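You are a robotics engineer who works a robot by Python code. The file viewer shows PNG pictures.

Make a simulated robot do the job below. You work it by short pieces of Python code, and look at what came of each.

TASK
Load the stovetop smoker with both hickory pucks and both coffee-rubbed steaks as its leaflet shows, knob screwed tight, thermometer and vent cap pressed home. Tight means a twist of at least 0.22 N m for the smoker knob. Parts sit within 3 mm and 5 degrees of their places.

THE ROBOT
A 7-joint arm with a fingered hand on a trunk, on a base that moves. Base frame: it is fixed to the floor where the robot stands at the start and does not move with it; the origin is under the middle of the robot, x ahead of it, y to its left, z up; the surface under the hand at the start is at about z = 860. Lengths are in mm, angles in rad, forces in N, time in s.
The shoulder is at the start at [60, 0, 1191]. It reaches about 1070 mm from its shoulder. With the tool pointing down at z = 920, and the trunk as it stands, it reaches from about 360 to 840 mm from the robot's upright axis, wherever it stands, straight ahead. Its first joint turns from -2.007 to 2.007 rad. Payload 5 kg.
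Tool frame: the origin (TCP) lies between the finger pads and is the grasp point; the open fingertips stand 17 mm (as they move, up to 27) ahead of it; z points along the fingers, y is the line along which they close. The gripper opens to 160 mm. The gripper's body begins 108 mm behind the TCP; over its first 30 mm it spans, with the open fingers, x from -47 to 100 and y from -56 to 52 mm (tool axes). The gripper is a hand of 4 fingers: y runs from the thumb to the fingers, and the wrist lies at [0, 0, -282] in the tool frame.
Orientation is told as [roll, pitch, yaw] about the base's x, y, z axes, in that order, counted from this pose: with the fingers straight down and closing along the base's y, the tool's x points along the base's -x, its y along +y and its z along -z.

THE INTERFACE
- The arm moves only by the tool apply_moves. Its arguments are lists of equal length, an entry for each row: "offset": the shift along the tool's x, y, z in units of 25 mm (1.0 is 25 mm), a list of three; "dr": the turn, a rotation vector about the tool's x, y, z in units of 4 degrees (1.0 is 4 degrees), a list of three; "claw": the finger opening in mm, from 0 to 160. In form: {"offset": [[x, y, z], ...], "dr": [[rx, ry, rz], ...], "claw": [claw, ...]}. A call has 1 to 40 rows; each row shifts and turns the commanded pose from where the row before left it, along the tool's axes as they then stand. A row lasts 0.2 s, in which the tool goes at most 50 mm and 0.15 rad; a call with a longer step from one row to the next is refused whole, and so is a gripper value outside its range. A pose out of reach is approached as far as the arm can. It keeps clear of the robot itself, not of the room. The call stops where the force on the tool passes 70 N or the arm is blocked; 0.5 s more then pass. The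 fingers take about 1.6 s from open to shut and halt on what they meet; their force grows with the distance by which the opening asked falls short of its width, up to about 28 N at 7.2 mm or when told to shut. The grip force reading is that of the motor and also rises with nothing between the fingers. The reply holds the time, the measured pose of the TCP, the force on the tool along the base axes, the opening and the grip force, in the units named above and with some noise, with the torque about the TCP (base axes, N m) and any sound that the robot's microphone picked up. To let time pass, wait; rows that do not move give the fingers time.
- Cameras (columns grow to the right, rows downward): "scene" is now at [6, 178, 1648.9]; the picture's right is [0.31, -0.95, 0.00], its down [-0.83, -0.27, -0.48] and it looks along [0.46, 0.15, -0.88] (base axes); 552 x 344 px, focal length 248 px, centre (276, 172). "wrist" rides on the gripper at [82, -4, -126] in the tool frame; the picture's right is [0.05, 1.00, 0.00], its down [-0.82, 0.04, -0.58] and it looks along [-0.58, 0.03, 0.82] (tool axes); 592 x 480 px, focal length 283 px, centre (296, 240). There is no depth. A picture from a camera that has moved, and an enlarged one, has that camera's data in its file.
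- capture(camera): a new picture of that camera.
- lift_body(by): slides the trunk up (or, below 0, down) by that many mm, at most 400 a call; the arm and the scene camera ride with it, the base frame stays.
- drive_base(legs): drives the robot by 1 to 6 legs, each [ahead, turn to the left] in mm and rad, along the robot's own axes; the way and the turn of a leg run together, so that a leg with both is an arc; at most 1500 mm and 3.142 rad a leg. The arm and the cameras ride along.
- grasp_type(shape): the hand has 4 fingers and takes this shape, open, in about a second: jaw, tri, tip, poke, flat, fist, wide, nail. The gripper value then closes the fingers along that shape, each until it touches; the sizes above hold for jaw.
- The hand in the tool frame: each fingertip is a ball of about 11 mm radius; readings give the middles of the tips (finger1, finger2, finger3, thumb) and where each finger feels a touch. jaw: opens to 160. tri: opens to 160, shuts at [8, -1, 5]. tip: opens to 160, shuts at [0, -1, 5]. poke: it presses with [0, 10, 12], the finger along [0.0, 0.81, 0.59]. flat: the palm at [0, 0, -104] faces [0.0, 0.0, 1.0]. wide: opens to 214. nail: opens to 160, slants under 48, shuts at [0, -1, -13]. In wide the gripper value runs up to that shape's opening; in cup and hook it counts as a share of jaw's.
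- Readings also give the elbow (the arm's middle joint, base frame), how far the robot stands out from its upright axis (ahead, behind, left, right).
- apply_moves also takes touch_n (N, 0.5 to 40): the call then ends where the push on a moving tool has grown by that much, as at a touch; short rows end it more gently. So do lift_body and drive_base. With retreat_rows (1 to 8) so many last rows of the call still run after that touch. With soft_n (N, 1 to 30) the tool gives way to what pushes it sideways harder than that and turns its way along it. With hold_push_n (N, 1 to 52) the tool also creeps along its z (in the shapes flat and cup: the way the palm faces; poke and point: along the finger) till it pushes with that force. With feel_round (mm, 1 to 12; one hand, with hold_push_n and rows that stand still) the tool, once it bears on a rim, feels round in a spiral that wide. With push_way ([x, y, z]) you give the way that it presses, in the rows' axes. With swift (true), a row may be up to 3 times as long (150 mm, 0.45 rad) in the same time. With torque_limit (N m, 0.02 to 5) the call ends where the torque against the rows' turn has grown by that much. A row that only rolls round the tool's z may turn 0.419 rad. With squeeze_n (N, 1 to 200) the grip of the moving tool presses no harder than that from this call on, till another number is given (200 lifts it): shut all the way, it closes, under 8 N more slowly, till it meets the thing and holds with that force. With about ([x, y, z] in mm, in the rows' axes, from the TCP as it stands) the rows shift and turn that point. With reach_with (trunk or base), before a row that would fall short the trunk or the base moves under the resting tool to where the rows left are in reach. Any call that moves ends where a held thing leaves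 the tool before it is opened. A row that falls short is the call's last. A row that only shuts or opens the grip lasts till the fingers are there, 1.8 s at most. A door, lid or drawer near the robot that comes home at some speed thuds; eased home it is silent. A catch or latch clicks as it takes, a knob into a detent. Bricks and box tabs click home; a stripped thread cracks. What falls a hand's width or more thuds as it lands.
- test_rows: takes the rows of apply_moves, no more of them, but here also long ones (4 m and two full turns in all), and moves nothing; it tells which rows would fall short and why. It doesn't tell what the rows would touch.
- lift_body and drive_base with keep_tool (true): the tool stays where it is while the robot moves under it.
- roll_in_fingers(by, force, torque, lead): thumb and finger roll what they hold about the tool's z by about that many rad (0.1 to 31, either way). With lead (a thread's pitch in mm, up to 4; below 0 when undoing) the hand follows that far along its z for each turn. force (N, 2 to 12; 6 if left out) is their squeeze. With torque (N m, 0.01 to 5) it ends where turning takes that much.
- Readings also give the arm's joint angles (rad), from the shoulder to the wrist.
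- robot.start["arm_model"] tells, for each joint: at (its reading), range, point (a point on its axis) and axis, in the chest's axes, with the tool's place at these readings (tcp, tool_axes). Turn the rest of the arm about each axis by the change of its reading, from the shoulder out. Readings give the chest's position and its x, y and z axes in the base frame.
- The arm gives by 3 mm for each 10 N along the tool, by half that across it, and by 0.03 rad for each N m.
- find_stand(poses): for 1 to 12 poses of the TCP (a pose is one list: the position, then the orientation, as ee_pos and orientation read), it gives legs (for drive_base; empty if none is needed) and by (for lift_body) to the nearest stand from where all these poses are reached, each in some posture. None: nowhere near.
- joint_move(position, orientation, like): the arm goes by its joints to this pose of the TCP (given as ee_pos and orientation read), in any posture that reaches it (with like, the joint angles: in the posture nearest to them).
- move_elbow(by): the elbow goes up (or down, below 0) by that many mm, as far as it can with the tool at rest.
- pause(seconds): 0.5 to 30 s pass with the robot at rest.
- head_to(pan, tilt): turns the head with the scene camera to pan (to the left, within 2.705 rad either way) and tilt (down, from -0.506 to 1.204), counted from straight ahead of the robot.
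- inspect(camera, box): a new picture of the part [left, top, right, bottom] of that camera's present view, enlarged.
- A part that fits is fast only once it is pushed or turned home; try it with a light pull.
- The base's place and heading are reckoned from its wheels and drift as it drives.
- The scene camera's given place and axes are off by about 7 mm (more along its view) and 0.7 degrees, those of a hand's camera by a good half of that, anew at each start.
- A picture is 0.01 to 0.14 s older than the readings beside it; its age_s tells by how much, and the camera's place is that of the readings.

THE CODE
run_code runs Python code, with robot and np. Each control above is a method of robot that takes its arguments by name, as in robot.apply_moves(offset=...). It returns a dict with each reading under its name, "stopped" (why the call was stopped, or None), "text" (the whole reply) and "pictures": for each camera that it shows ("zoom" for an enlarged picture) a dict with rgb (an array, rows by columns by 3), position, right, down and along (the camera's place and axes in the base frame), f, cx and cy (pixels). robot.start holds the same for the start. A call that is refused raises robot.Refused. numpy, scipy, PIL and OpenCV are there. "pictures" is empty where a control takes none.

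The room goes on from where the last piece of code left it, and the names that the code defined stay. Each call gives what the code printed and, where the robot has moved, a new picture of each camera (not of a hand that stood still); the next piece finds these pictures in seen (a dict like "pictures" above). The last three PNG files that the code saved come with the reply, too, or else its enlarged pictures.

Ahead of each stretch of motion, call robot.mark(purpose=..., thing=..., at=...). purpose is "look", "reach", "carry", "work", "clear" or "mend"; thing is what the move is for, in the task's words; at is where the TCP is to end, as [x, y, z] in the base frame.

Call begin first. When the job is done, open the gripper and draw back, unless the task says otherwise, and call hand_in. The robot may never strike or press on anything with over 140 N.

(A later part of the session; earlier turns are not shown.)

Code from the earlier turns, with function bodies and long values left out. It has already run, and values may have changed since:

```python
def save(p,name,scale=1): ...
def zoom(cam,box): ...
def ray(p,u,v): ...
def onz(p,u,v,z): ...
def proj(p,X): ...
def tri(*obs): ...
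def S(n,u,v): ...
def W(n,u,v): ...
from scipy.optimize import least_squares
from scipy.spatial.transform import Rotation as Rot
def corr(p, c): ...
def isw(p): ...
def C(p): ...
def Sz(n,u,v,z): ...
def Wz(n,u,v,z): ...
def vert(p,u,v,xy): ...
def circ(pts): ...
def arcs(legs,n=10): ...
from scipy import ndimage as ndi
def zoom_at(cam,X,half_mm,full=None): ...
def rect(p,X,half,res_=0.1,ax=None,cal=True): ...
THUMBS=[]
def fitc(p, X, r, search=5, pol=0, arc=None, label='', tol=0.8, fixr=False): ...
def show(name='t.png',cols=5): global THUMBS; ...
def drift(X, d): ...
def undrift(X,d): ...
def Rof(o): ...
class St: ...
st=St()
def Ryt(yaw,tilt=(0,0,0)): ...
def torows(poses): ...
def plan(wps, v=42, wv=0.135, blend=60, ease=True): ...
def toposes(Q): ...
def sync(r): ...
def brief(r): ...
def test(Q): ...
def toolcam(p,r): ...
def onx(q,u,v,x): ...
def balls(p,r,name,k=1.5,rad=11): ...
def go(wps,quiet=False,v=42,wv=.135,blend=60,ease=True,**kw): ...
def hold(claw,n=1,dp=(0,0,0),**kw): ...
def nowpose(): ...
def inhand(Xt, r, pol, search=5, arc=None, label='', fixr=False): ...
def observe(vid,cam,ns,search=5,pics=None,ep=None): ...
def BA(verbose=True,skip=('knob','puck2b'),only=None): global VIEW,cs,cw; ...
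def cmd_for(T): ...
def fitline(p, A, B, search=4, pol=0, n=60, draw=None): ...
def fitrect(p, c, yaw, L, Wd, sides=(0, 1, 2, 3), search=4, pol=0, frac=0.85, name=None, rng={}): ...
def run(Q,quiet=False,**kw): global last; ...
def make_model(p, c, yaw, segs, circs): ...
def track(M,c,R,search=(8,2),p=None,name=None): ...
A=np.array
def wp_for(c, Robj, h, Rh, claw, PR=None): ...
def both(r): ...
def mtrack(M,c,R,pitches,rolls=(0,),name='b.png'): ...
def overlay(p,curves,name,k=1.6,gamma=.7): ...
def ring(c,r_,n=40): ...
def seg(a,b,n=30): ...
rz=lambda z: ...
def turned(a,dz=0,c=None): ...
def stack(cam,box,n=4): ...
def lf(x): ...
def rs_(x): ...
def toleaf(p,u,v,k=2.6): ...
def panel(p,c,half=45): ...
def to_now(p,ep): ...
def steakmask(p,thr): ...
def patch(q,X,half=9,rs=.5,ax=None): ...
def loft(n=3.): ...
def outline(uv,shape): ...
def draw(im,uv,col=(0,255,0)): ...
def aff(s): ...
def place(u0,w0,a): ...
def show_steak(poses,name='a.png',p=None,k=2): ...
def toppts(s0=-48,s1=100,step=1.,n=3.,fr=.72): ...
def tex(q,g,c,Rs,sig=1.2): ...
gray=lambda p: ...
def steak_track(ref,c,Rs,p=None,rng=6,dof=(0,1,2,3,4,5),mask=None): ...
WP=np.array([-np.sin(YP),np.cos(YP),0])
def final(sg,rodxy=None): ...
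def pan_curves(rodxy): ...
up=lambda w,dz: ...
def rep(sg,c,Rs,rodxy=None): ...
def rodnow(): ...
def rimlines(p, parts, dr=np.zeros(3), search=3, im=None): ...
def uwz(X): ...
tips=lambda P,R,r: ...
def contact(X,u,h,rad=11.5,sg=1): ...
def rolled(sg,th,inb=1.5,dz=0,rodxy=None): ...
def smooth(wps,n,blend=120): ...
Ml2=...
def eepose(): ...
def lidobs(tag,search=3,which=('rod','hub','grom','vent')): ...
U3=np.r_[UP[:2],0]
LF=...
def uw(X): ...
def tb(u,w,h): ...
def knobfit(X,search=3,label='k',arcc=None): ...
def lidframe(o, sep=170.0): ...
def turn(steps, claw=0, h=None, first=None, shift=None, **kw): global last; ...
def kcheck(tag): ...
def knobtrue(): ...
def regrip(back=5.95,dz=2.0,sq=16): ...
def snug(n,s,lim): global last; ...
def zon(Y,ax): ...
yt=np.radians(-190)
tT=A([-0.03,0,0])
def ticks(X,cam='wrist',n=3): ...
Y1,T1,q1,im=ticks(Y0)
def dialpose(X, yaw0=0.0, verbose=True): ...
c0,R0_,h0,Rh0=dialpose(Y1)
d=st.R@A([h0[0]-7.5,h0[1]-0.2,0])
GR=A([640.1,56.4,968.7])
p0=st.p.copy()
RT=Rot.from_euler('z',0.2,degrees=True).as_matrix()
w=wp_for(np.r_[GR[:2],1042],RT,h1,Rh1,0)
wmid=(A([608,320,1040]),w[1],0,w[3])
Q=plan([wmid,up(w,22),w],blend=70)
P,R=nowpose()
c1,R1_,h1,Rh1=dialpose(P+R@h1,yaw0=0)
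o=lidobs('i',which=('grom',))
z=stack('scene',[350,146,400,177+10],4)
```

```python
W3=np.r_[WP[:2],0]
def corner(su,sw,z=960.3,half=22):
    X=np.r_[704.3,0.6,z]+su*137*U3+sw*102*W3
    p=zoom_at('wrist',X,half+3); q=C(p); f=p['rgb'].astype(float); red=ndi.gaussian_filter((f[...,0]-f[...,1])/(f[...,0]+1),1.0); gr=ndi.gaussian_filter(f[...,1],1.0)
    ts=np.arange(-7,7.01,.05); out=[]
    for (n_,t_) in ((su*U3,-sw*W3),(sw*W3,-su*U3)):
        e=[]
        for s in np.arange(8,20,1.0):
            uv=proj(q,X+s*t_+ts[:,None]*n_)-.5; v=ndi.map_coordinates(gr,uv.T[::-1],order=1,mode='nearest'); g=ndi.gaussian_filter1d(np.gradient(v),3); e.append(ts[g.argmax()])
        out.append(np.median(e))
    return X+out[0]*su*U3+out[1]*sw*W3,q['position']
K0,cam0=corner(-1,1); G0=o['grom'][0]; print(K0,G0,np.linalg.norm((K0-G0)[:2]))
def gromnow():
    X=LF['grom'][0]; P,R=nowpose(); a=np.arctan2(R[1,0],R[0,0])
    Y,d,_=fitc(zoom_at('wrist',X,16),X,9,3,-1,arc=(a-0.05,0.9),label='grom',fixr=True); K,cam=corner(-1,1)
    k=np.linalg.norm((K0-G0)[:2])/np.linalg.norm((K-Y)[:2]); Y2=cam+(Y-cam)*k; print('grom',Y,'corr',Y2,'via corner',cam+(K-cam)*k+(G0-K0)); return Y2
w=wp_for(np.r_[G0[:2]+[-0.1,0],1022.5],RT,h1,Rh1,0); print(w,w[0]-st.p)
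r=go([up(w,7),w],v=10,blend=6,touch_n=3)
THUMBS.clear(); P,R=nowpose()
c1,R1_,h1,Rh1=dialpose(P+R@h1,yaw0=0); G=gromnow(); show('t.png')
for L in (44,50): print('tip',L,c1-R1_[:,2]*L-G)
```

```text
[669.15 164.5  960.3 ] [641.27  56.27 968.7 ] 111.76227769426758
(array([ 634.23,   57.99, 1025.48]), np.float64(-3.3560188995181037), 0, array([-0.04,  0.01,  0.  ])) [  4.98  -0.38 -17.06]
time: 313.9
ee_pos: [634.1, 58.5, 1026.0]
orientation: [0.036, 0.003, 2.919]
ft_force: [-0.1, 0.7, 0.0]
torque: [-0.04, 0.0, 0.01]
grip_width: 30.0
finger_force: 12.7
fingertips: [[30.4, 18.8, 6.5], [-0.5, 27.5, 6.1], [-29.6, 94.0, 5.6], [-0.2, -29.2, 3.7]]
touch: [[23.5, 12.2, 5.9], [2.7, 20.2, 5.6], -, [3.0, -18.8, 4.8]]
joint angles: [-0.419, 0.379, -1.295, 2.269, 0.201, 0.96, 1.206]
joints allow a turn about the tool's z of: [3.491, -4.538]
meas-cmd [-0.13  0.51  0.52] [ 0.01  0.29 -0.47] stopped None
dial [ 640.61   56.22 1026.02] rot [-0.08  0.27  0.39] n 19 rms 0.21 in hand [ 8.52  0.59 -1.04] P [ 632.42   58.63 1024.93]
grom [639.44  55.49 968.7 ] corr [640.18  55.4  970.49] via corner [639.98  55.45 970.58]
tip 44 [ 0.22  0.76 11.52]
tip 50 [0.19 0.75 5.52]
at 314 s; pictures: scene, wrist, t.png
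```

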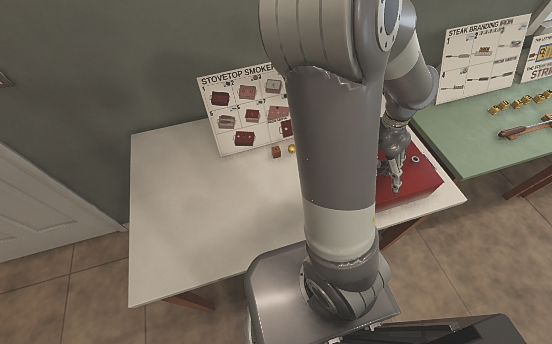

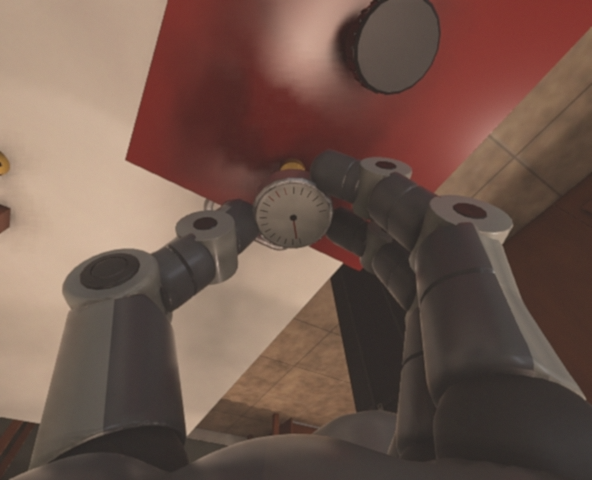

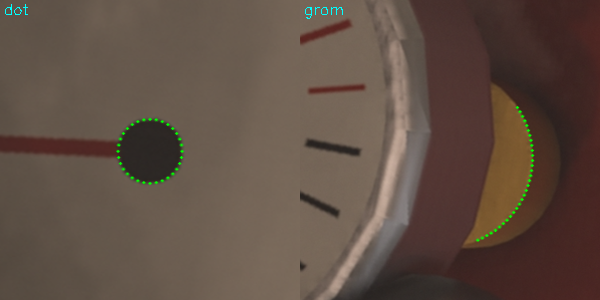

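```python
p0=st.p.copy(); d=A([-0.2,-0.7,0])
zs_=np.cumsum([1.0]+[2.0]*10+[2.5]*8)
Q=np.array([np.r_[p0+d+A([0,0,-z_]),st.yaw,0,st.tilt] for z_ in zs_]); print(zs_[-1])
r=run(Q,touch_n=4)
THUMBS.clear(); P,R=nowpose()
c1,R1_,h1,Rh1=dialpose(P+R@h1,yaw0=0); K,cam=corner(-1,1); print('grommet via corner',K+(G0-K0))
```

```text
41.0
time: 315.9
ee_pos: [634.2, 57.2, 1016.6]
orientation: [0.036, 0.004, 2.919]
ft_force: [-0.8, 0.8, 2.2]
torque: [0.0, 0.01, 0.0]
grip_width: 29.7
finger_force: 17.5
fingertips: [[30.4, 18.8, 6.5], [-0.5, 27.5, 6.1], [-29.6, 94.0, 5.6], [-0.2, -29.2, 3.7]]
touch: [[25.2, 12.5, 5.3], [1.8, 19.7, 6.3], -, [3.3, -19.1, 3.4]]
joint angles: [-0.379, 0.396, -1.26, 2.272, 0.232, 0.941, 1.187]
joints allow a turn about the tool's z of: [3.491, -4.712]
stopped in row 8: the force on the tool changed by as much as was asked; the commanded pose now lies on the row's line, as far along as the tool got
meas-cmd [ 0.17 -0.09  0.02] [-0.    0.23 -0.47] stopped stopped in row 8: the force on the tool changed by as much as was asked; the commanded pose now lies on the row's line, as far along as the tool got
dial [ 641.44   54.27 1015.79] rot [0.28 0.14 0.44] n 19 rms 0.23 in hand [ 8.5   0.76 -1.2 ] P [ 633.31   56.84 1014.55]
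grommet via corner [639.52  55.41 968.7 ]
at 316 s; pictures: scene, wrist, 1231_zoom.png, 1233_zoom.png, 1235_zoom.png
```

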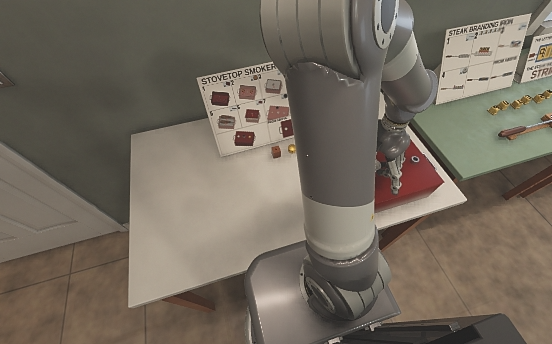

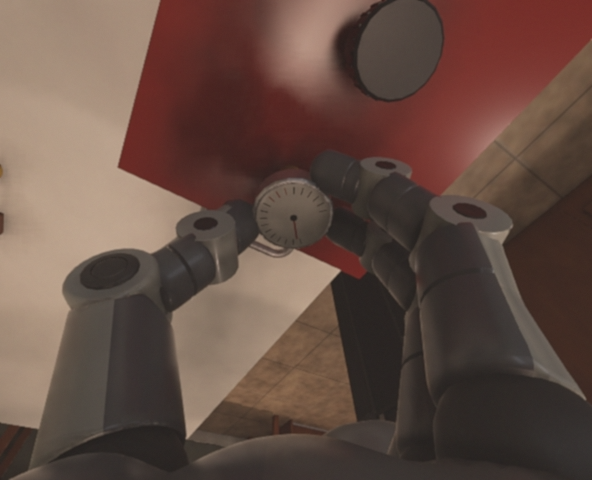

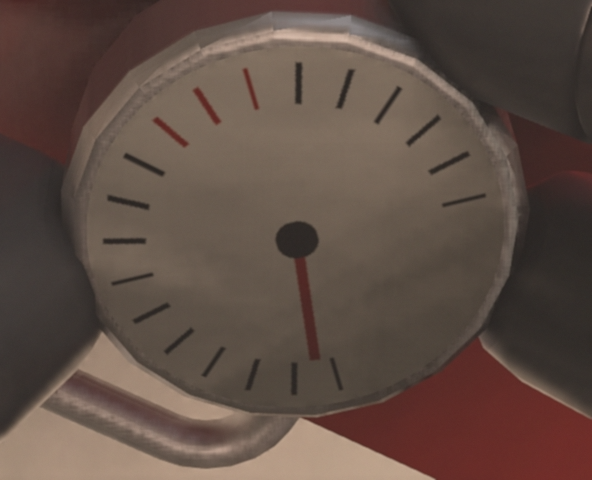

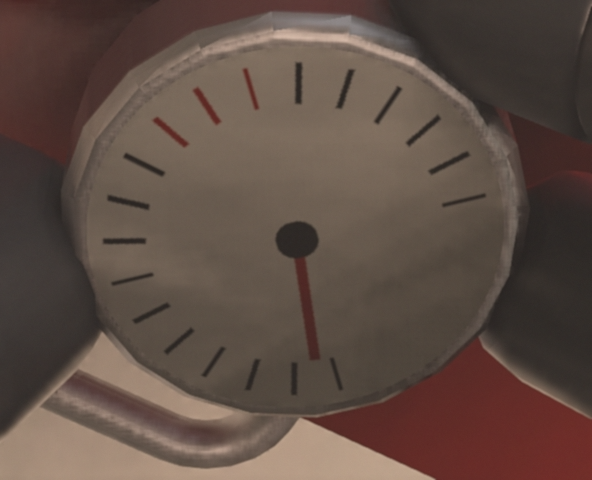

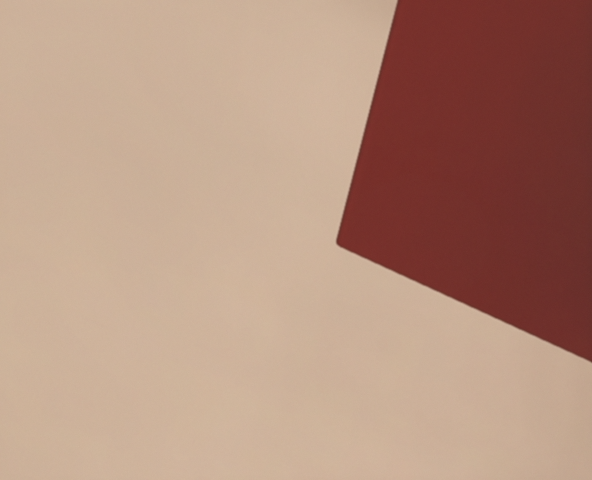

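```python
print(Ml2)
def edgepts(n_,off,t_,ss,z=960.3):
    out=[]
    for s0 in ss:
        X=np.r_[704.3,0.6,z]+off*n_+s0*t_
        p=zoom_at('wrist',X,20); q=C(p); f=p['rgb'].astype(float); gr=ndi.gaussian_filter(f[...,1],1.0); ts=np.arange(-6,6.01,.05); e=[]
        for s in np.arange(-8,8.1,2):
            uv=proj(q,X+s*t_+ts[:,None]*n_)-.5; v=ndi.map_coordinates(gr,uv.T[::-1],order=1,mode='nearest'); g=ndi.gaussian_filter1d(np.gradient(v),3); e.append(ts[g.argmax()])
        out.append((s0,round(off+np.median(e),2),round(np.std(e),2)))
    return out
print('W+',edgepts(W3,102,U3,(-120,-80,-45)))
print('W-',edgepts(-W3,102,U3,(-20,10,40)))
print('U-',edgepts(-U3,137,W3,(88,70)))
THUMBS.clear()
Xk=A([703.7,0.3,1004.]); pk=zoom_at('wrist',Xk,24)
Yk,dk,_=fitc(pk,Xk,16.5,3,-1,label='knob flat'); print(Yk,dk,(Yk-A([704.3,.6,0]))@U3,(Yk-A([704.3,.6,0]))@W3)
cam=C(pk)['position']; print('cam',(cam-A([704.3,.6,0]))@U3,(cam-A([704.3,.6,0]))@W3,cam[2])
tip=c1-R1_[:,2]*46; print('tip',(tip-A([704.3,.6,0]))@U3,(tip-A([704.3,.6,0]))@W3,tip[2])
print('K0-G0',(K0-G0)@U3,(K0-G0)@W3)
show('t.png')
```

```text
{'segs': [(array([-135.1,   35. ,  -20.6]), array([-135.21,  -35.  ,  -20.6 ]), 0), (array([135.2,  10. , -20.6]), array([135.2,  55. , -20.6]), 0), (array([ -70. , -100.2,  -20.6]), array([  30. , -100.2,  -20.6]), 0)], 'circs': [(array([0., 0., 0.]), 14, -1), (array([-84.9,   0. , -12. ]), 9, -1)]}
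W+ [(-120, np.float64(98.3), np.float64(0.02)), (-80, np.float64(98.4), np.float64(0.02)), (-45, np.float64(98.55), np.float64(0.14))]
W- [(-20, np.float64(101.0), np.float64(0.03)), (10, np.float64(100.9), np.float64(0.23)), (40, np.float64(100.5), np.float64(0.06))]
U- [(88, np.float64(135.25), np.float64(0.03)), (70, np.float64(135.25), np.float64(0.02))]
[ 702.72   -0.61 1004.  ] 33.78865364604251 -0.3877348835044893 -1.95253944613128
cam -20.50369358745457 40.599940545478916 1139.960040494087
tip -82.87629560013457 -1.0055553381401612 969.7920326659529
K0-G0 -50.407396074462135 99.74919115663485
at 316 s; pictures: t.png
```

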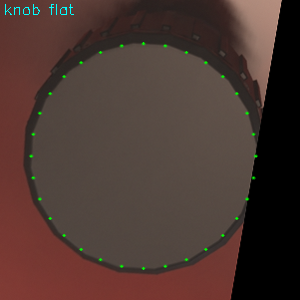

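```python
p0=st.p.copy(); d=-2.0*U3-0.2*W3
rows=[p0+0.5*d+[0,0,0.8],p0+d+[0,0,0.8],p0+d]+[p0+d+[0,0,-z_] for z_ in np.cumsum([1.0]*3+[2.0]*3+[2.5]*9)]
Q=np.array([np.r_[x,st.yaw,0,st.tilt] for x in rows])
r=run(Q,touch_n=4)
THUMBS.clear(); P,R=nowpose()
c1,R1_,h1,Rh1=dialpose(P+R@h1,yaw0=0); K,cam=corner(-1,1); print('grommet via corner',K+(G0-K0)); show('t.png')
```

```text
time: 320.0
ee_pos: [632.3, 57.5, 985.8]
orientation: [0.036, 0.004, 2.919]
ft_force: [0.3, 1.1, 0.3]
torque: [0.02, -0.01, 0.01]
grip_width: 29.5
finger_force: 12.7
fingertips: [[30.4, 18.8, 6.5], [-0.5, 27.5, 6.1], [-29.6, 94.0, 5.6], [-0.2, -29.2, 3.7]]
touch: [[24.7, 12.7, 6.0], [1.8, 19.6, 5.9], -, [2.6, -18.7, 3.9]]
joint angles: [-0.29, 0.45, -1.157, 2.3, 0.347, 0.862, 1.14]
joints allow a turn about the tool's z of: [3.491, -4.712]
meas-cmd [-0.09 -0.96  0.72] [-0.    0.23 -0.47] stopped None
dial [639.41  56.04 984.49] rot [ 0.3  -0.35  0.39] n 19 rms 0.22 in hand [ 8.45  0.81 -0.93] P [631.34  58.66 983.51]
grommet via corner [640.31  55.85 968.7 ]
at 320 s; pictures: scene, wrist, t.png
```

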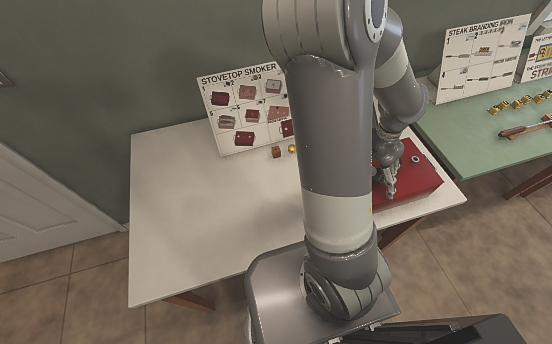

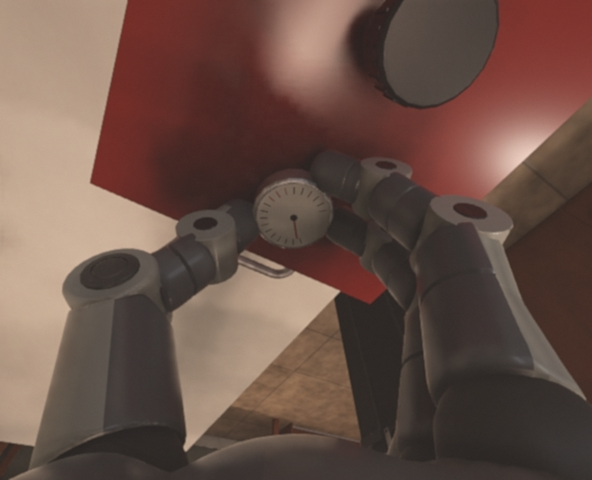

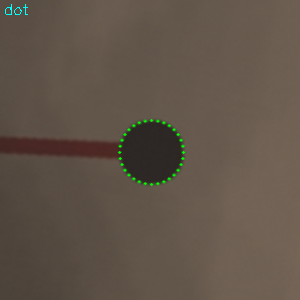

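```python
robot.mark(purpose='work',thing='thermometer',at=[632.3,57.5,982])
p0=st.p.copy()
Q=np.array([np.r_[p0+[0.3,0.2,-min(i,8)*1.0],st.yaw,0,st.tilt] for i in range(1,11)])
r=run(Q,touch_n=25,squeeze_n=24)
THUMBS.clear(); P,R=nowpose()
c1,R1_,h1,Rh1=dialpose(P+R@h1,yaw0=0); K,cam=corner(-1,1); print('grommet via corner',K+(G0-K0))
print('W+',edgepts(W3,102,U3,(-120,-80))); print('W-',edgepts(-W3,102,U3,(-100,-70))); show('t.png')
```

```text
time: 322.1
ee_pos: [631.9, 59.7, 980.9]
orientation: [0.035, 0.009, 2.918]
ft_force: [-1.7, 0.3, 11.4]
mean force: [-2.06, 0.87, 12.39]
torque: [-0.05, -0.08, -0.03]
grip_width: 30.5
finger_force: 23.8
fingertips: [[30.4, 18.8, 6.5], [-0.7, 27.7, 5.0], [-29.6, 94.0, 5.6], [0.0, -28.6, 3.2]]
touch: [[25.0, 11.8, 4.6], [1.4, 19.6, 5.4], -, [3.1, -18.7, 3.8]]
joint angles: [-0.283, 0.457, -1.147, 2.306, 0.367, 0.845, 1.138]
joints allow a turn about the tool's z of: [3.491, -4.712]
heard: snap
meas-cmd [-0.79  1.04  3.82] [-0.01 -0.06 -0.53] stopped None
dial [640.13  56.97 982.09] rot [-0.05  0.18  0.55] n 19 rms 0.23 in hand [ 8.52  0.96 -2.22] P [632.04  59.71 979.75]
grommet via corner [640.64  56.76 968.7 ]
W+ [(-120, np.float64(100.05), np.float64(0.02)), (-80, np.float64(100.25), np.float64(0.02))]
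W- [(-100, np.float64(102.4), np.float64(4.07)), (-70, np.float64(100.55), np.float64(3.44))]
at 322 s; pictures: scene, wrist, t.png
```

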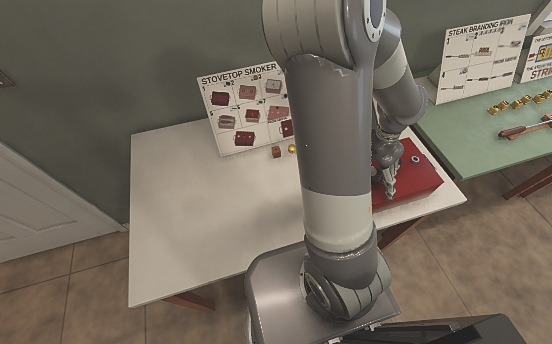

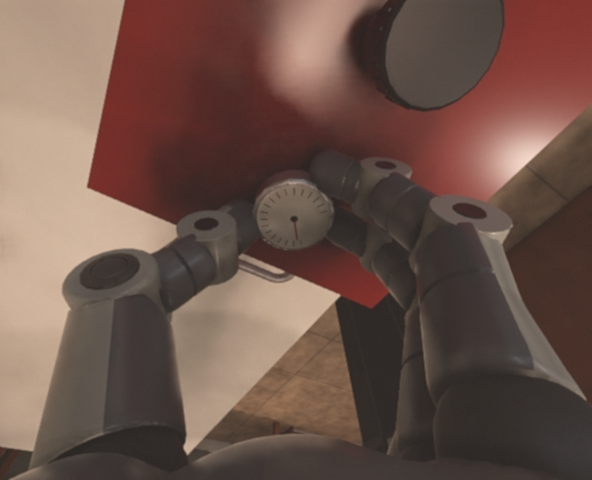

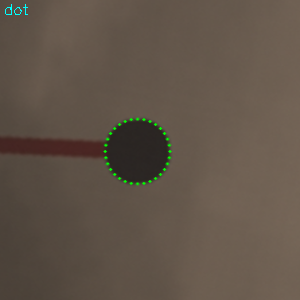

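```python
p0=st.p.copy()
Q=np.array([np.r_[p0+[0,0,z_],st.yaw,0,st.tilt] for z_ in (2,4,5.3,6.2,6.2,6.2)])
r=run(Q)
THUMBS.clear(); P,R=nowpose()
c1,R1_,h1,Rh1=dialpose(P+R@h1,yaw0=0); K,cam=corner(-1,1); print('grommet via corner',K+(G0-K0)); show('t.png')
```

```text
time: 323.8
ee_pos: [633.1, 59.0, 982.2]
orientation: [0.036, 0.006, 2.92]
ft_force: [-0.4, -0.3, -0.3]
mean force: [-1.5, -0.91, -1.48]
torque: [-0.01, 0.01, -0.04]
grip_width: 30.1
finger_force: 16.7
fingertips: [[30.4, 18.8, 6.5], [-0.5, 26.8, 5.4], [-29.2, 94.5, 3.2], [-0.1, -27.6, 3.5]]
touch: [[25.3, 11.7, 6.1], [1.5, 20.5, 5.3], -, [2.3, -18.8, 4.1]]
joint angles: [-0.283, 0.456, -1.148, 2.304, 0.36, 0.852, 1.138]
joints allow a turn about the tool's z of: [3.491, -4.712]
meas-cmd [ 0.41  0.34 -1.08] [-0.03  0.12 -0.41] stopped None
dial [640.3   56.67 983.26] rot [0.03 0.09 0.55] n 19 rms 0.23 in hand [ 8.51  0.87 -1.51] P [632.2   59.36 981.66]
grommet via corner [640.39  57.61 968.7 ]
at 324 s; pictures: scene, wrist, t.png
```

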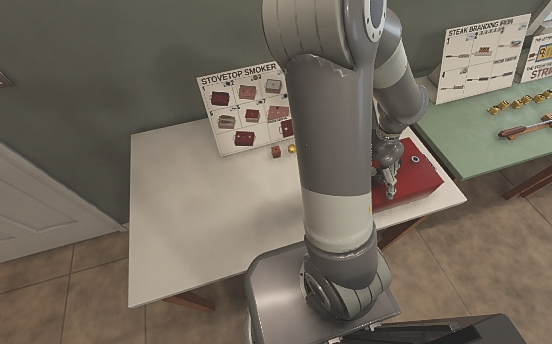

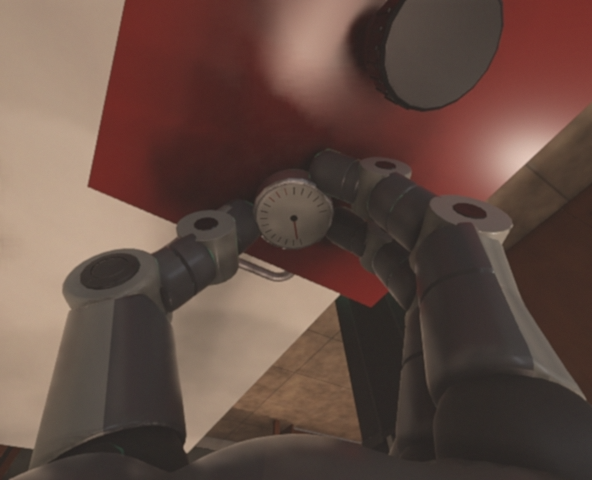

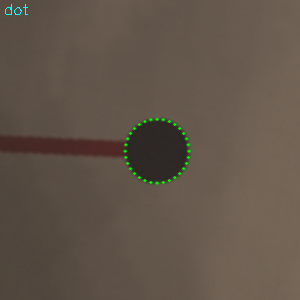

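```python
r=run(np.array([np.r_[st.p+[0.3,0,1.0],st.yaw,0,st.tilt]]*4))
print([k for k in r.keys()])
THUMBS.clear(); P,R=nowpose()
c1,R1_,h1,Rh1=dialpose(P+R@h1,yaw0=0)
fz=float(r['text'].split('mean force: [')[1].split(']')[0].split(',')[2])
if fz<-2.2:
    robot.mark(purpose='clear',thing='thermometer',at=[630,65,1035])
    r=hold(52,1)
show('t.png')
```

```text
time: 324.8
ee_pos: [633.1, 59.0, 982.3]
orientation: [0.036, 0.006, 2.92]
ft_force: [-0.6, -0.3, -3.9]
mean force: [-0.45, -0.61, -3.24]
torque: [-0.04, 0.04, -0.05]
grip_width: 30.1
finger_force: 24.3
fingertips: [[30.1, 17.3, 5.8], [-0.5, 26.8, 5.4], [-29.9, 94.6, 4.5], [-0.6, -28.0, 3.2]]
touch: [[25.5, 12.4, 4.9], [2.4, 20.5, 5.2], -, [3.5, -19.1, 3.9]]
joint angles: [-0.283, 0.456, -1.15, 2.304, 0.358, 0.853, 1.138]
joints allow a turn about the tool's z of: [3.491, -4.712]
meas-cmd [ 0.11  0.34 -1.98] [-0.03  0.12 -0.41] stopped None
['stopped', 'text', 'time', 'ee_pos', 'orientation', 'ft_force', 'mean force', 'torque', 'grip_width', 'finger_force', 'shape', 'fingertips', 'touch', 'joint angles', 'elbow', "joints allow a turn about the tool's z of", 'trunk travel left (down, up)', 'robot x, y, heading', 'stands out', 'chest position', 'chest axes', 'head pan, tilt', 'pictures']
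dial [640.32  56.7  983.26] rot [0.03 0.07 0.55] n 19 rms 0.22 in hand [ 8.51  0.78 -1.45] P [632.18  59.29 981.74]
time: 326.2
ee_pos: [632.1, 58.8, 983.1]
orientation: [0.036, 0.006, 2.92]
ft_force: [-0.9, 0.7, -0.3]
mean force: [-0.26, -0.48, -0.83]
torque: [-0.02, 0.01, 0.0]
grip_width: 52.8
finger_force: 0.1
fingertips: [[30.4, 36.8, 5.6], [0.1, 37.7, 6.1], [-29.6, 123.2, -12.9], [-0.5, -39.4, 4.6]]
joint angles: [-0.286, 0.454, -1.152, 2.304, 0.356, 0.853, 1.14]
joints allow a turn about the tool's z of: [3.491, -4.712]
meas-cmd [-0.89  0.14 -1.18] [-0.03  0.12 -0.41] stopped None
at 326 s; pictures: scene, wrist, t.png
```

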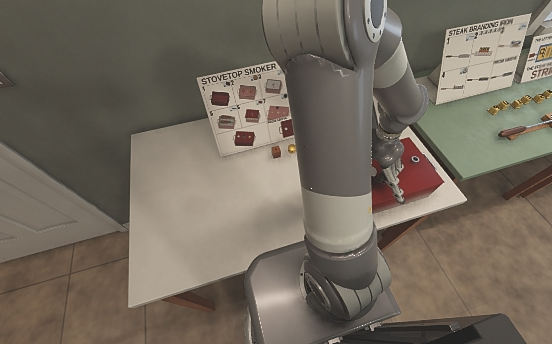

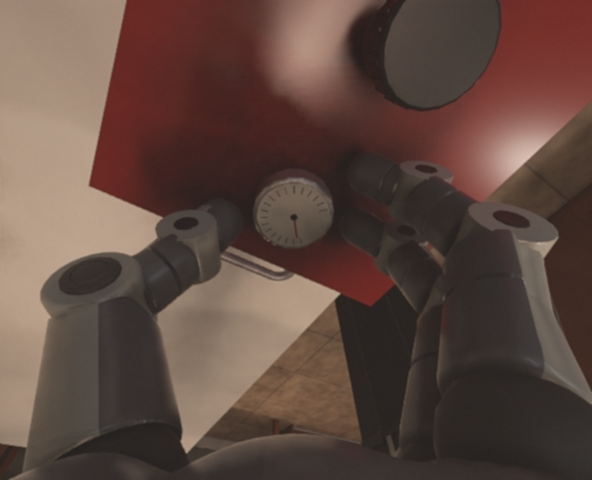

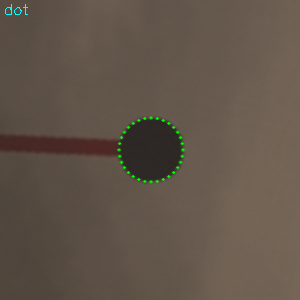

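```python
P,R=nowpose(); q=C(robot.capture(camera='wrist')['pictures']['wrist'])
def toolpt(u,v,x):
    X=onz(q,u,v,900.); a_=R.T@(q['position']-P); b_=R.T@(X-P); t=(x-a_[0])/(b_[0]-a_[0]); return a_+t*(b_-a_)
print('IP',toolpt(188,224,12),toolpt(157,232,12),'MCP',toolpt(92,277,14),toolpt(42,295,14))
CAP=A([668.1,356.9,877.8]); yc=np.radians(-184); tC=A([-0.035,0,0]); Rc=Ryt(yc,tC)
Tc=np.r_[CAP[:2],879.7]-Rc@A([7.5,0.3,0])
ip=toolpt(188,224,12); ip[0]=0; ip[1]+=3
for nm,X in (('IP',Tc+Rc@ip),):
    u_,w_,h_=uw(X); print(nm,u_,w_,h_,'to leaflet',(0.554*h_+3-w_)*0.875)
p0=st.p.copy(); y0=st.yaw
robot.mark(purpose='reach',thing='vent cap',at=np.round(Tc,1).tolist())
Wt=[(p0+[0,0,60],y0,54,st.tilt),([640,260,1020],yc,50,tC),(Tc+[-6,-6,80],yc,48,tC),(Tc+[-2,-0.5,30],yc,48,tC)]
Q=plan(Wt,blend=45); test(Q); print(np.round(Q[:5,:3])); r=run(Q)
```

```text
IP [ 12.   -47.38 -16.31] [ 12.   -58.4  -23.67] MCP [ 14.   -67.43 -54.65] [ 14.   -77.72 -63.39]
IP 248.2 -20.7 35.9 to leaflet 38.140025
12 every row is in reach
fingertips at the last pose, as now bent (base frame): [[688.0, 318.0, 904.0], [658.0, 320.0, 904.0], [621.0, 237.0, 926.0], [664.0, 396.0, 903.0]]
[[ 633.   59. 1000.]
 [ 633.   68. 1030.]
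 [ 635.  105. 1039.]
 [ 636.  144. 1034.]
 [ 637.  183. 1029.]]
time: 329.1
ee_pos: [660.2, 357.4, 908.5]
orientation: [0.033, -0.002, 3.066]
ft_force: [-0.3, 0.1, -0.1]
torque: [0.04, -0.01, -0.04]
grip_width: 49.0
finger_force: 0.1
fingertips: [[29.9, 35.2, 5.5], [0.0, 34.5, 6.2], [-29.9, 121.9, -14.0], [-0.2, -37.4, 4.2]]
joint angles: [-0.508, 0.853, -0.871, 1.855, 0.548, 1.014, 1.449]
joints allow a turn about the tool's z of: [2.443, -5.585]
meas-cmd [ 1.56  0.18 -1.19] [ 0.12  0.11 -0.33] stopped None
at 329 s; pictures: scene, wrist
```

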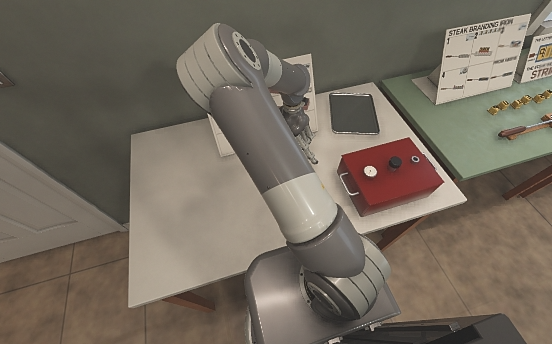

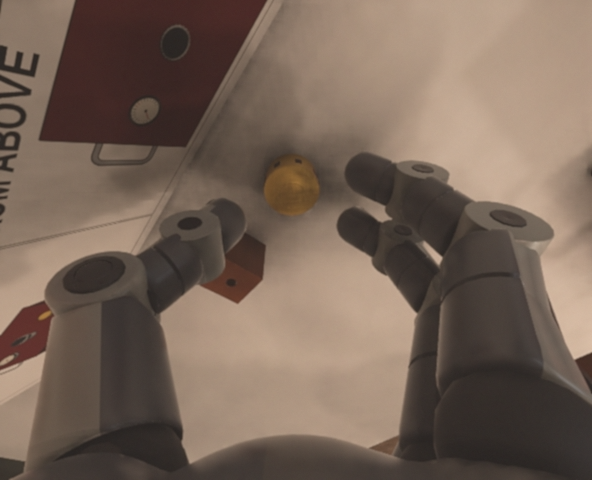

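```python
THUMBS.clear()
def bstack(X,half,n=5,gain=1.7):
    ps_=[zoom_at('wrist',X,half) for i in range(n)]; p=dict(ps_[0]); p['rgb']=np.clip(np.mean([q['rgb'] for q in ps_],0)*gain,0,255).round().astype(np.uint8); return p
P,R=nowpose(); pc=bstack(CAP-[0,0,5],28); a=np.arctan2(R[1,0],R[0,0])
Ye,de,_=fitc(pc,CAP,16.5,4,0,arc=(a+np.pi,1.4),label='edge'); print('edge',Ye,de,R.T@(Ye-P))
Yr,dr_,_=fitc(pc,np.r_[Ye[:2],881],8.4,2,0,label='ring'); print('ring',Yr,dr_)
Yb,db,_=fitc(pc,np.r_[Ye[:2],858.5],16.5,3,0,arc=(a,1.1),label='foot',fixr=True); print('foot',Yb,db)
q=C(robot.capture(camera='wrist')['pictures']['wrist'])
for nm,(u,v) in {'blk corner':(263,274),'hole':(231,282),'c2':(238,302)}.items():
    X=onz(q,u,v,896.5); print(nm,X,uw(X),R.T@(X-P))
save(pc,'z.png',2); show('t.png'); print(P)
```

```text
edge [668.23 357.16 877.8 ] 33.05201363093901 [ 8.45 -0.43 29.19]
ring [667.3  357.05 881.  ] 16.215163334734072
foot [667.66 357.08 858.5 ] 32.999871510734685
blk corner [620.16 377.74 896.5 ] [231.8 -68.2  38. ] [-41.06 -16.7    9.99]
hole [614.29 399.2  896.5 ] [213.2 -55.9  38. ] [-48.54 -37.64   9.31]
c2 [595.05 397.4  896.5 ] [200. -70.  38.] [-67.58 -34.39   9.44]
[659.88 358.32 906.99]
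at 329 s; pictures: z.png, t.png
```

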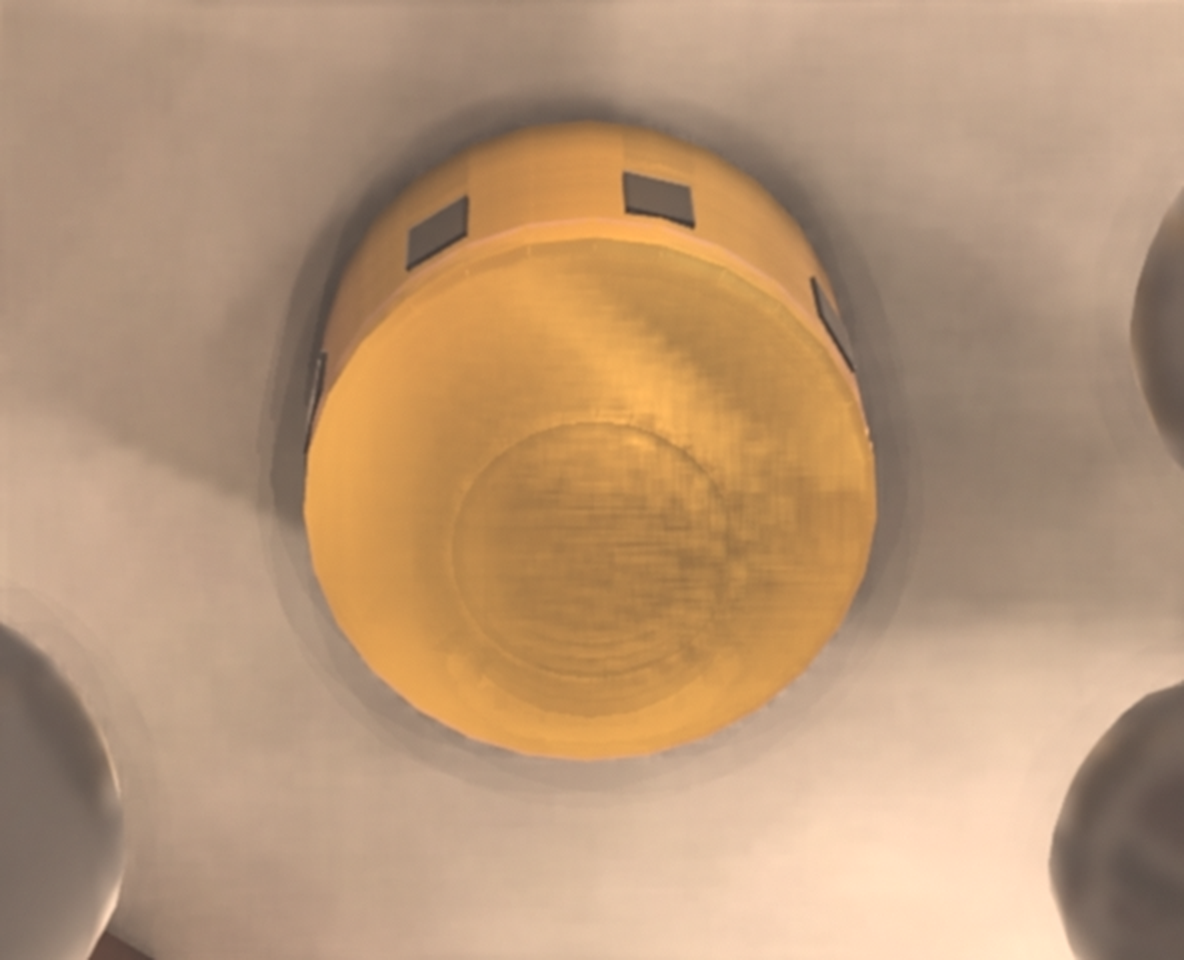

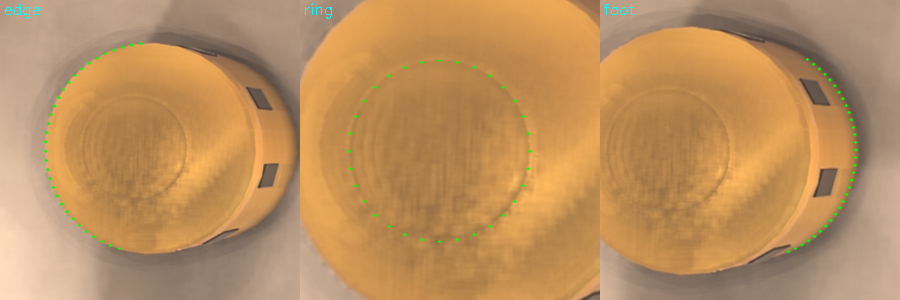

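```python
CAPn=(Ye+np.r_[Yb[:2],877.8])/2
Tc=CAPn-R@A([8.8,0.2,0]); Tc[2]=879.3; c=cmd_for(Tc); print(Tc,c-st.p)
r=go([(c,yc,45,tC)],v=14,touch_n=5)
def cappose(X,verbose=True):
    # X: centre of the cap's top edge; depth from its size, lean from its foot
    P,R=nowpose(); pc=bstack(X-[0,0,5],27,4,1.5); a=np.arctan2(R[1,0],R[0,0]); cam=C(pc)['position']
    Ye,de,_=fitc(pc,X,16.5,3,0,arc=(a+np.pi,1.25),label='edge',fixr=True)
    Yr,dr_,_=fitc(pc,Ye+[0,0,2.0],8.1,2,0,label='ring')
    Yb,db,_=fitc(pc,Ye-[0,0,19.3],16.5,3,0,arc=(a-0.35,0.7),label='foot',fixr=True)
    if verbose: print('edge',Ye,'in hand',R.T@(Ye-P),'ring',Yr-Ye,round(dr_,2),'foot',Yb-Ye,'P',P)
    return Ye,Yb,R.T@(Ye-P),pc
THUMBS.clear(); Ye,Yb,hc,pc=cappose(CAPn); show('t.png')
```

```text
[659.19 357.98 879.3 ] [ -0.69  -0.34 -27.69]
time: 330.6
ee_pos: [662.2, 356.2, 879.9]
orientation: [0.033, -0.002, 3.066]
ft_force: [0.2, 0.3, 0.7]
torque: [0.02, -0.01, 0.02]
grip_width: 46.1
finger_force: 0.0
fingertips: [[29.6, 33.2, 6.9], [0.4, 34.0, 6.1], [-29.7, 124.3, -14.3], [0.3, -36.3, 4.0]]
joint angles: [-0.482, 0.897, -0.833, 1.854, 0.606, 0.967, 1.435]
joints allow a turn about the tool's z of: [2.269, -5.76]
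meas-cmd [ 4.25 -0.68 -2.1 ] [ 0.12  0.11 -0.33] stopped None
edge [668.9  357.21 877.8 ] in hand [7.37 0.3  1.58] ring [-1.89 -2.23  2.  ] 16.55 foot [ -0.41  -0.12 -19.3 ] P [661.57 358.12 879.37]
at 331 s; pictures: scene, wrist, t.png
```

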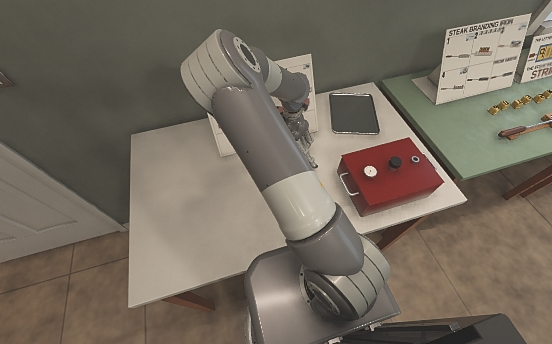

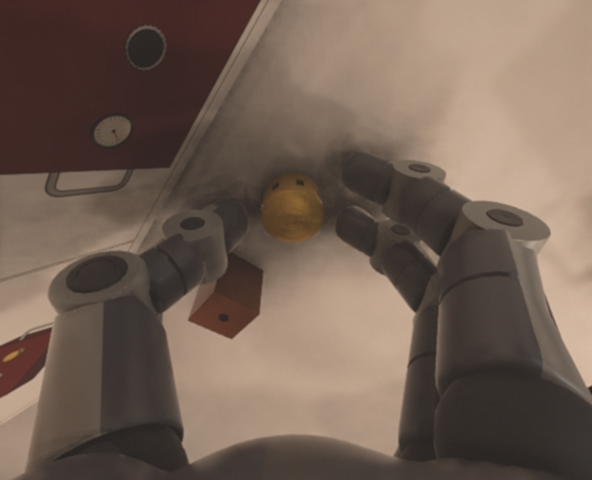

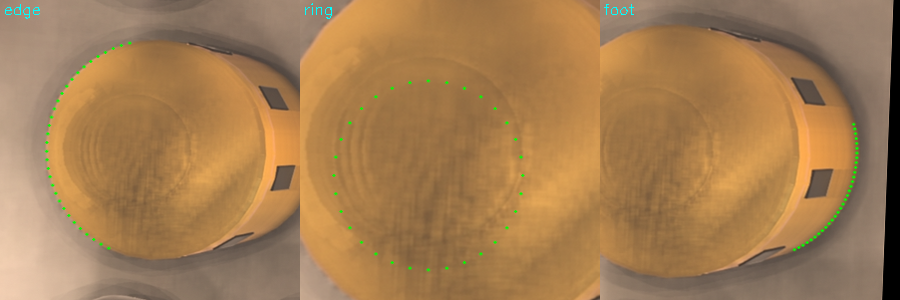

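```python
d=st.R@A([-1.5,0,0]); d[2]=-0.5
Q=np.array([np.r_[st.p+d,yc,41,tC]]+[np.r_[st.p+d,yc,0,tC]]*8)
r=run(Q,squeeze_n=17)
THUMBS.clear(); P,R=nowpose(); Ye,Yb,hc,pc=cappose(P+R@A([8.5,0.3,1.2])); show('t.png'); save(pc,'z.png',2)
```

```text
time: 333.5
ee_pos: [658.9, 356.9, 880.1]
orientation: [0.033, -0.002, 3.066]
ft_force: [0.3, -0.1, 0.0]
mean force: [-0.23, 0.0, 0.22]
torque: [0.0, 0.01, -0.02]
grip_width: 22.0
finger_force: 12.2
fingertips: [[28.9, 11.5, 6.3], [-0.4, 23.2, 5.6], [-30.0, 108.9, -3.0], [-0.4, -25.1, 3.3]]
touch: [[23.1, 6.4, 4.0], [1.4, 13.5, 5.5], -, [3.3, -16.4, 2.9]]
joint angles: [-0.485, 0.895, -0.833, 1.857, 0.607, 0.963, 1.435]
joints allow a turn about the tool's z of: [2.269, -5.76]
meas-cmd [ 2.45 -0.09 -1.4 ] [ 0.12  0.11 -0.33] stopped None
edge [669.06 357.19 878.04] in hand [ 9.12 -0.49  1.17] ring [-0.69 -0.98  2.  ] 15.91 foot [  0.02  -0.33 -19.3 ] P [659.93 357.44 879.22]
at 333 s; pictures: scene, wrist, t.png, z.png
```

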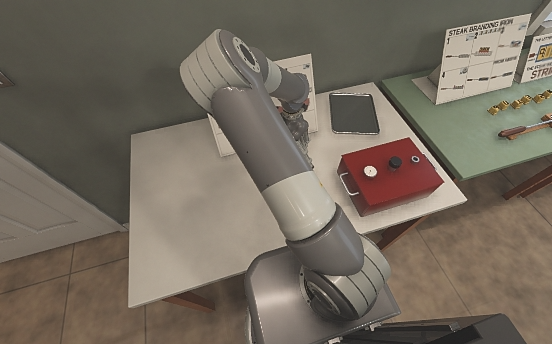

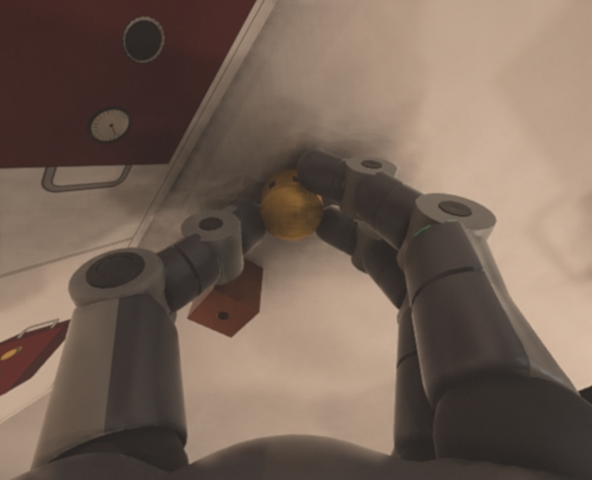

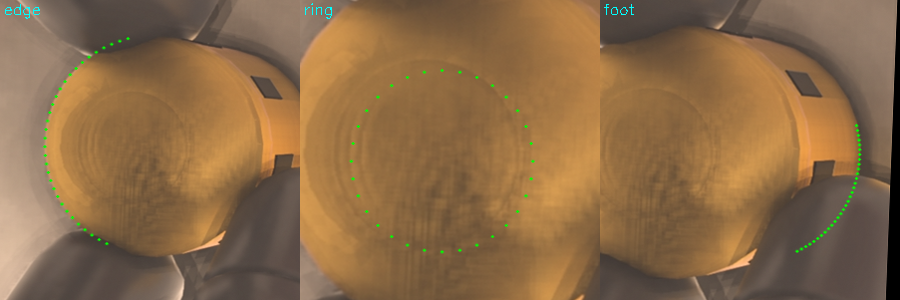

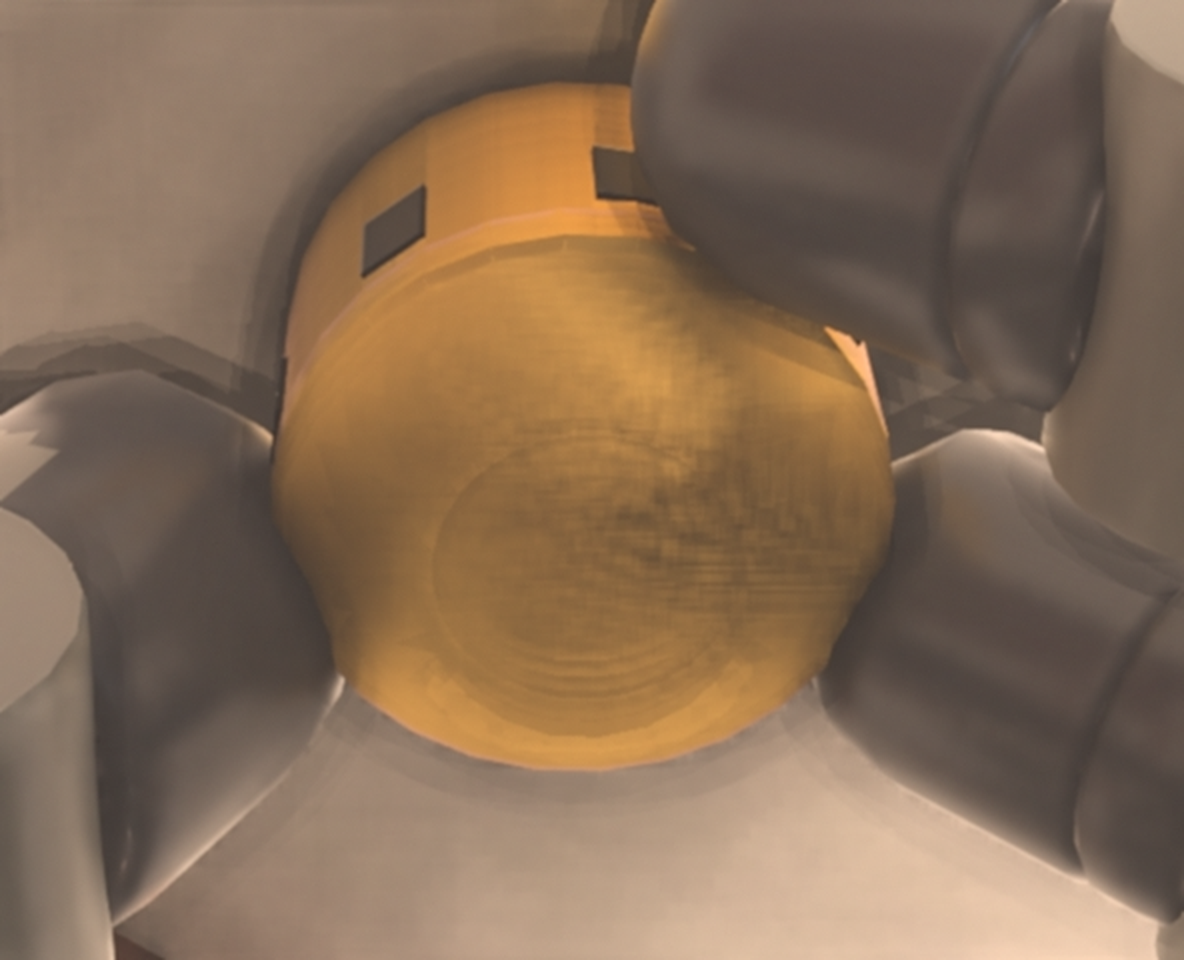

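```python
hC=A([9.1,-0.3,1.3]); VT=A([768.7,-55.1,976.6])
Rc=Ryt(yc,[-0.033,0,0]); Tv=np.r_[VT[:2],1044]-Rc@hC
robot.mark(purpose='carry',thing='vent cap',at=[round(Tv[0],1),round(Tv[1],1),982])
p0=st.p.copy(); e=A([0.5,0.3,0])
Wt=[(p0+[0,-2,70],yc,0,tC),([700,230,1040],yc,0,tC),(Tv+e+[0,0,22],yc,0,tC),(Tv+e,yc,0,tC)]
Q=plan(Wt,blend=55); test(Q); print(np.round(Q[:,:3])); r=run(Q)
THUMBS.clear(); P,R=nowpose(); Ye,Yb,hc,pc=cappose(P+R@hC); 
a=np.arctan2(R[1,0],R[0,0])
Yv,dv,_=fitc(bstack(VT,20,3,1.2),VT,12,4,-1,arc=(a+0.4,1.1),label='vent'); print('vent',Yv,dv)
show('t.png')
```

```text
15 every row is in reach
fingertips at the last pose, as now bent (base frame): [[789.0, -69.0, 1039.0], [758.0, -78.0, 1040.0], [721.0, -161.0, 1052.0], [761.0, -30.0, 1041.0]]
[[ 656.  357.  897.]
 [ 658.  351.  929.]
 [ 664.  333.  963.]
 [ 674.  303.  988.]
 [ 685.  272. 1010.]
 [ 696.  239. 1029.]
 [ 706.  202. 1041.]
 [ 714.  164. 1046.]
 [ 722.  125. 1050.]
 [ 730.   86. 1054.]
 [ 739.   47. 1058.]
 [ 747.    8. 1061.]
 [ 755.  -28. 1063.]
 [ 759.  -51. 1057.]
 [ 760.  -54. 1045.]]
time: 336.9
ee_pos: [760.5, -56.6, 1045.5]
orientation: [0.038, -0.001, 3.066]
ft_force: [-0.7, 1.2, -0.2]
torque: [0.05, -0.01, 0.03]
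grip_width: 21.1
finger_force: 12.5
fingertips: [[29.3, 11.3, 5.3], [-0.4, 21.7, 7.0], [-29.9, 95.0, 5.3], [-0.4, -25.1, 3.3]]
touch: [[22.8, 8.0, 3.9], [1.5, 14.0, 4.6], -, [4.1, -16.7, 3.4]]
joint angles: [0.208, 0.585, -1.012, 1.855, 0.216, 1.187, 0.728]
joints allow a turn about the tool's z of: [3.665, -4.363]
meas-cmd [ 0.4  -2.18  0.19] [-0.17  0.07 -0.33] stopped None
edge [ 769.48  -56.02 1041.77] in hand [ 9.19 -0.75  1.28] ring [-2.45 -0.18  2.  ] 15.76 foot [  0.35   0.13 -19.3 ] P [ 760.26  -56.03 1043.08]
vent [770.17 -55.49 976.6 ] 23.866693741769136
at 337 s; pictures: scene, wrist, t.png
```

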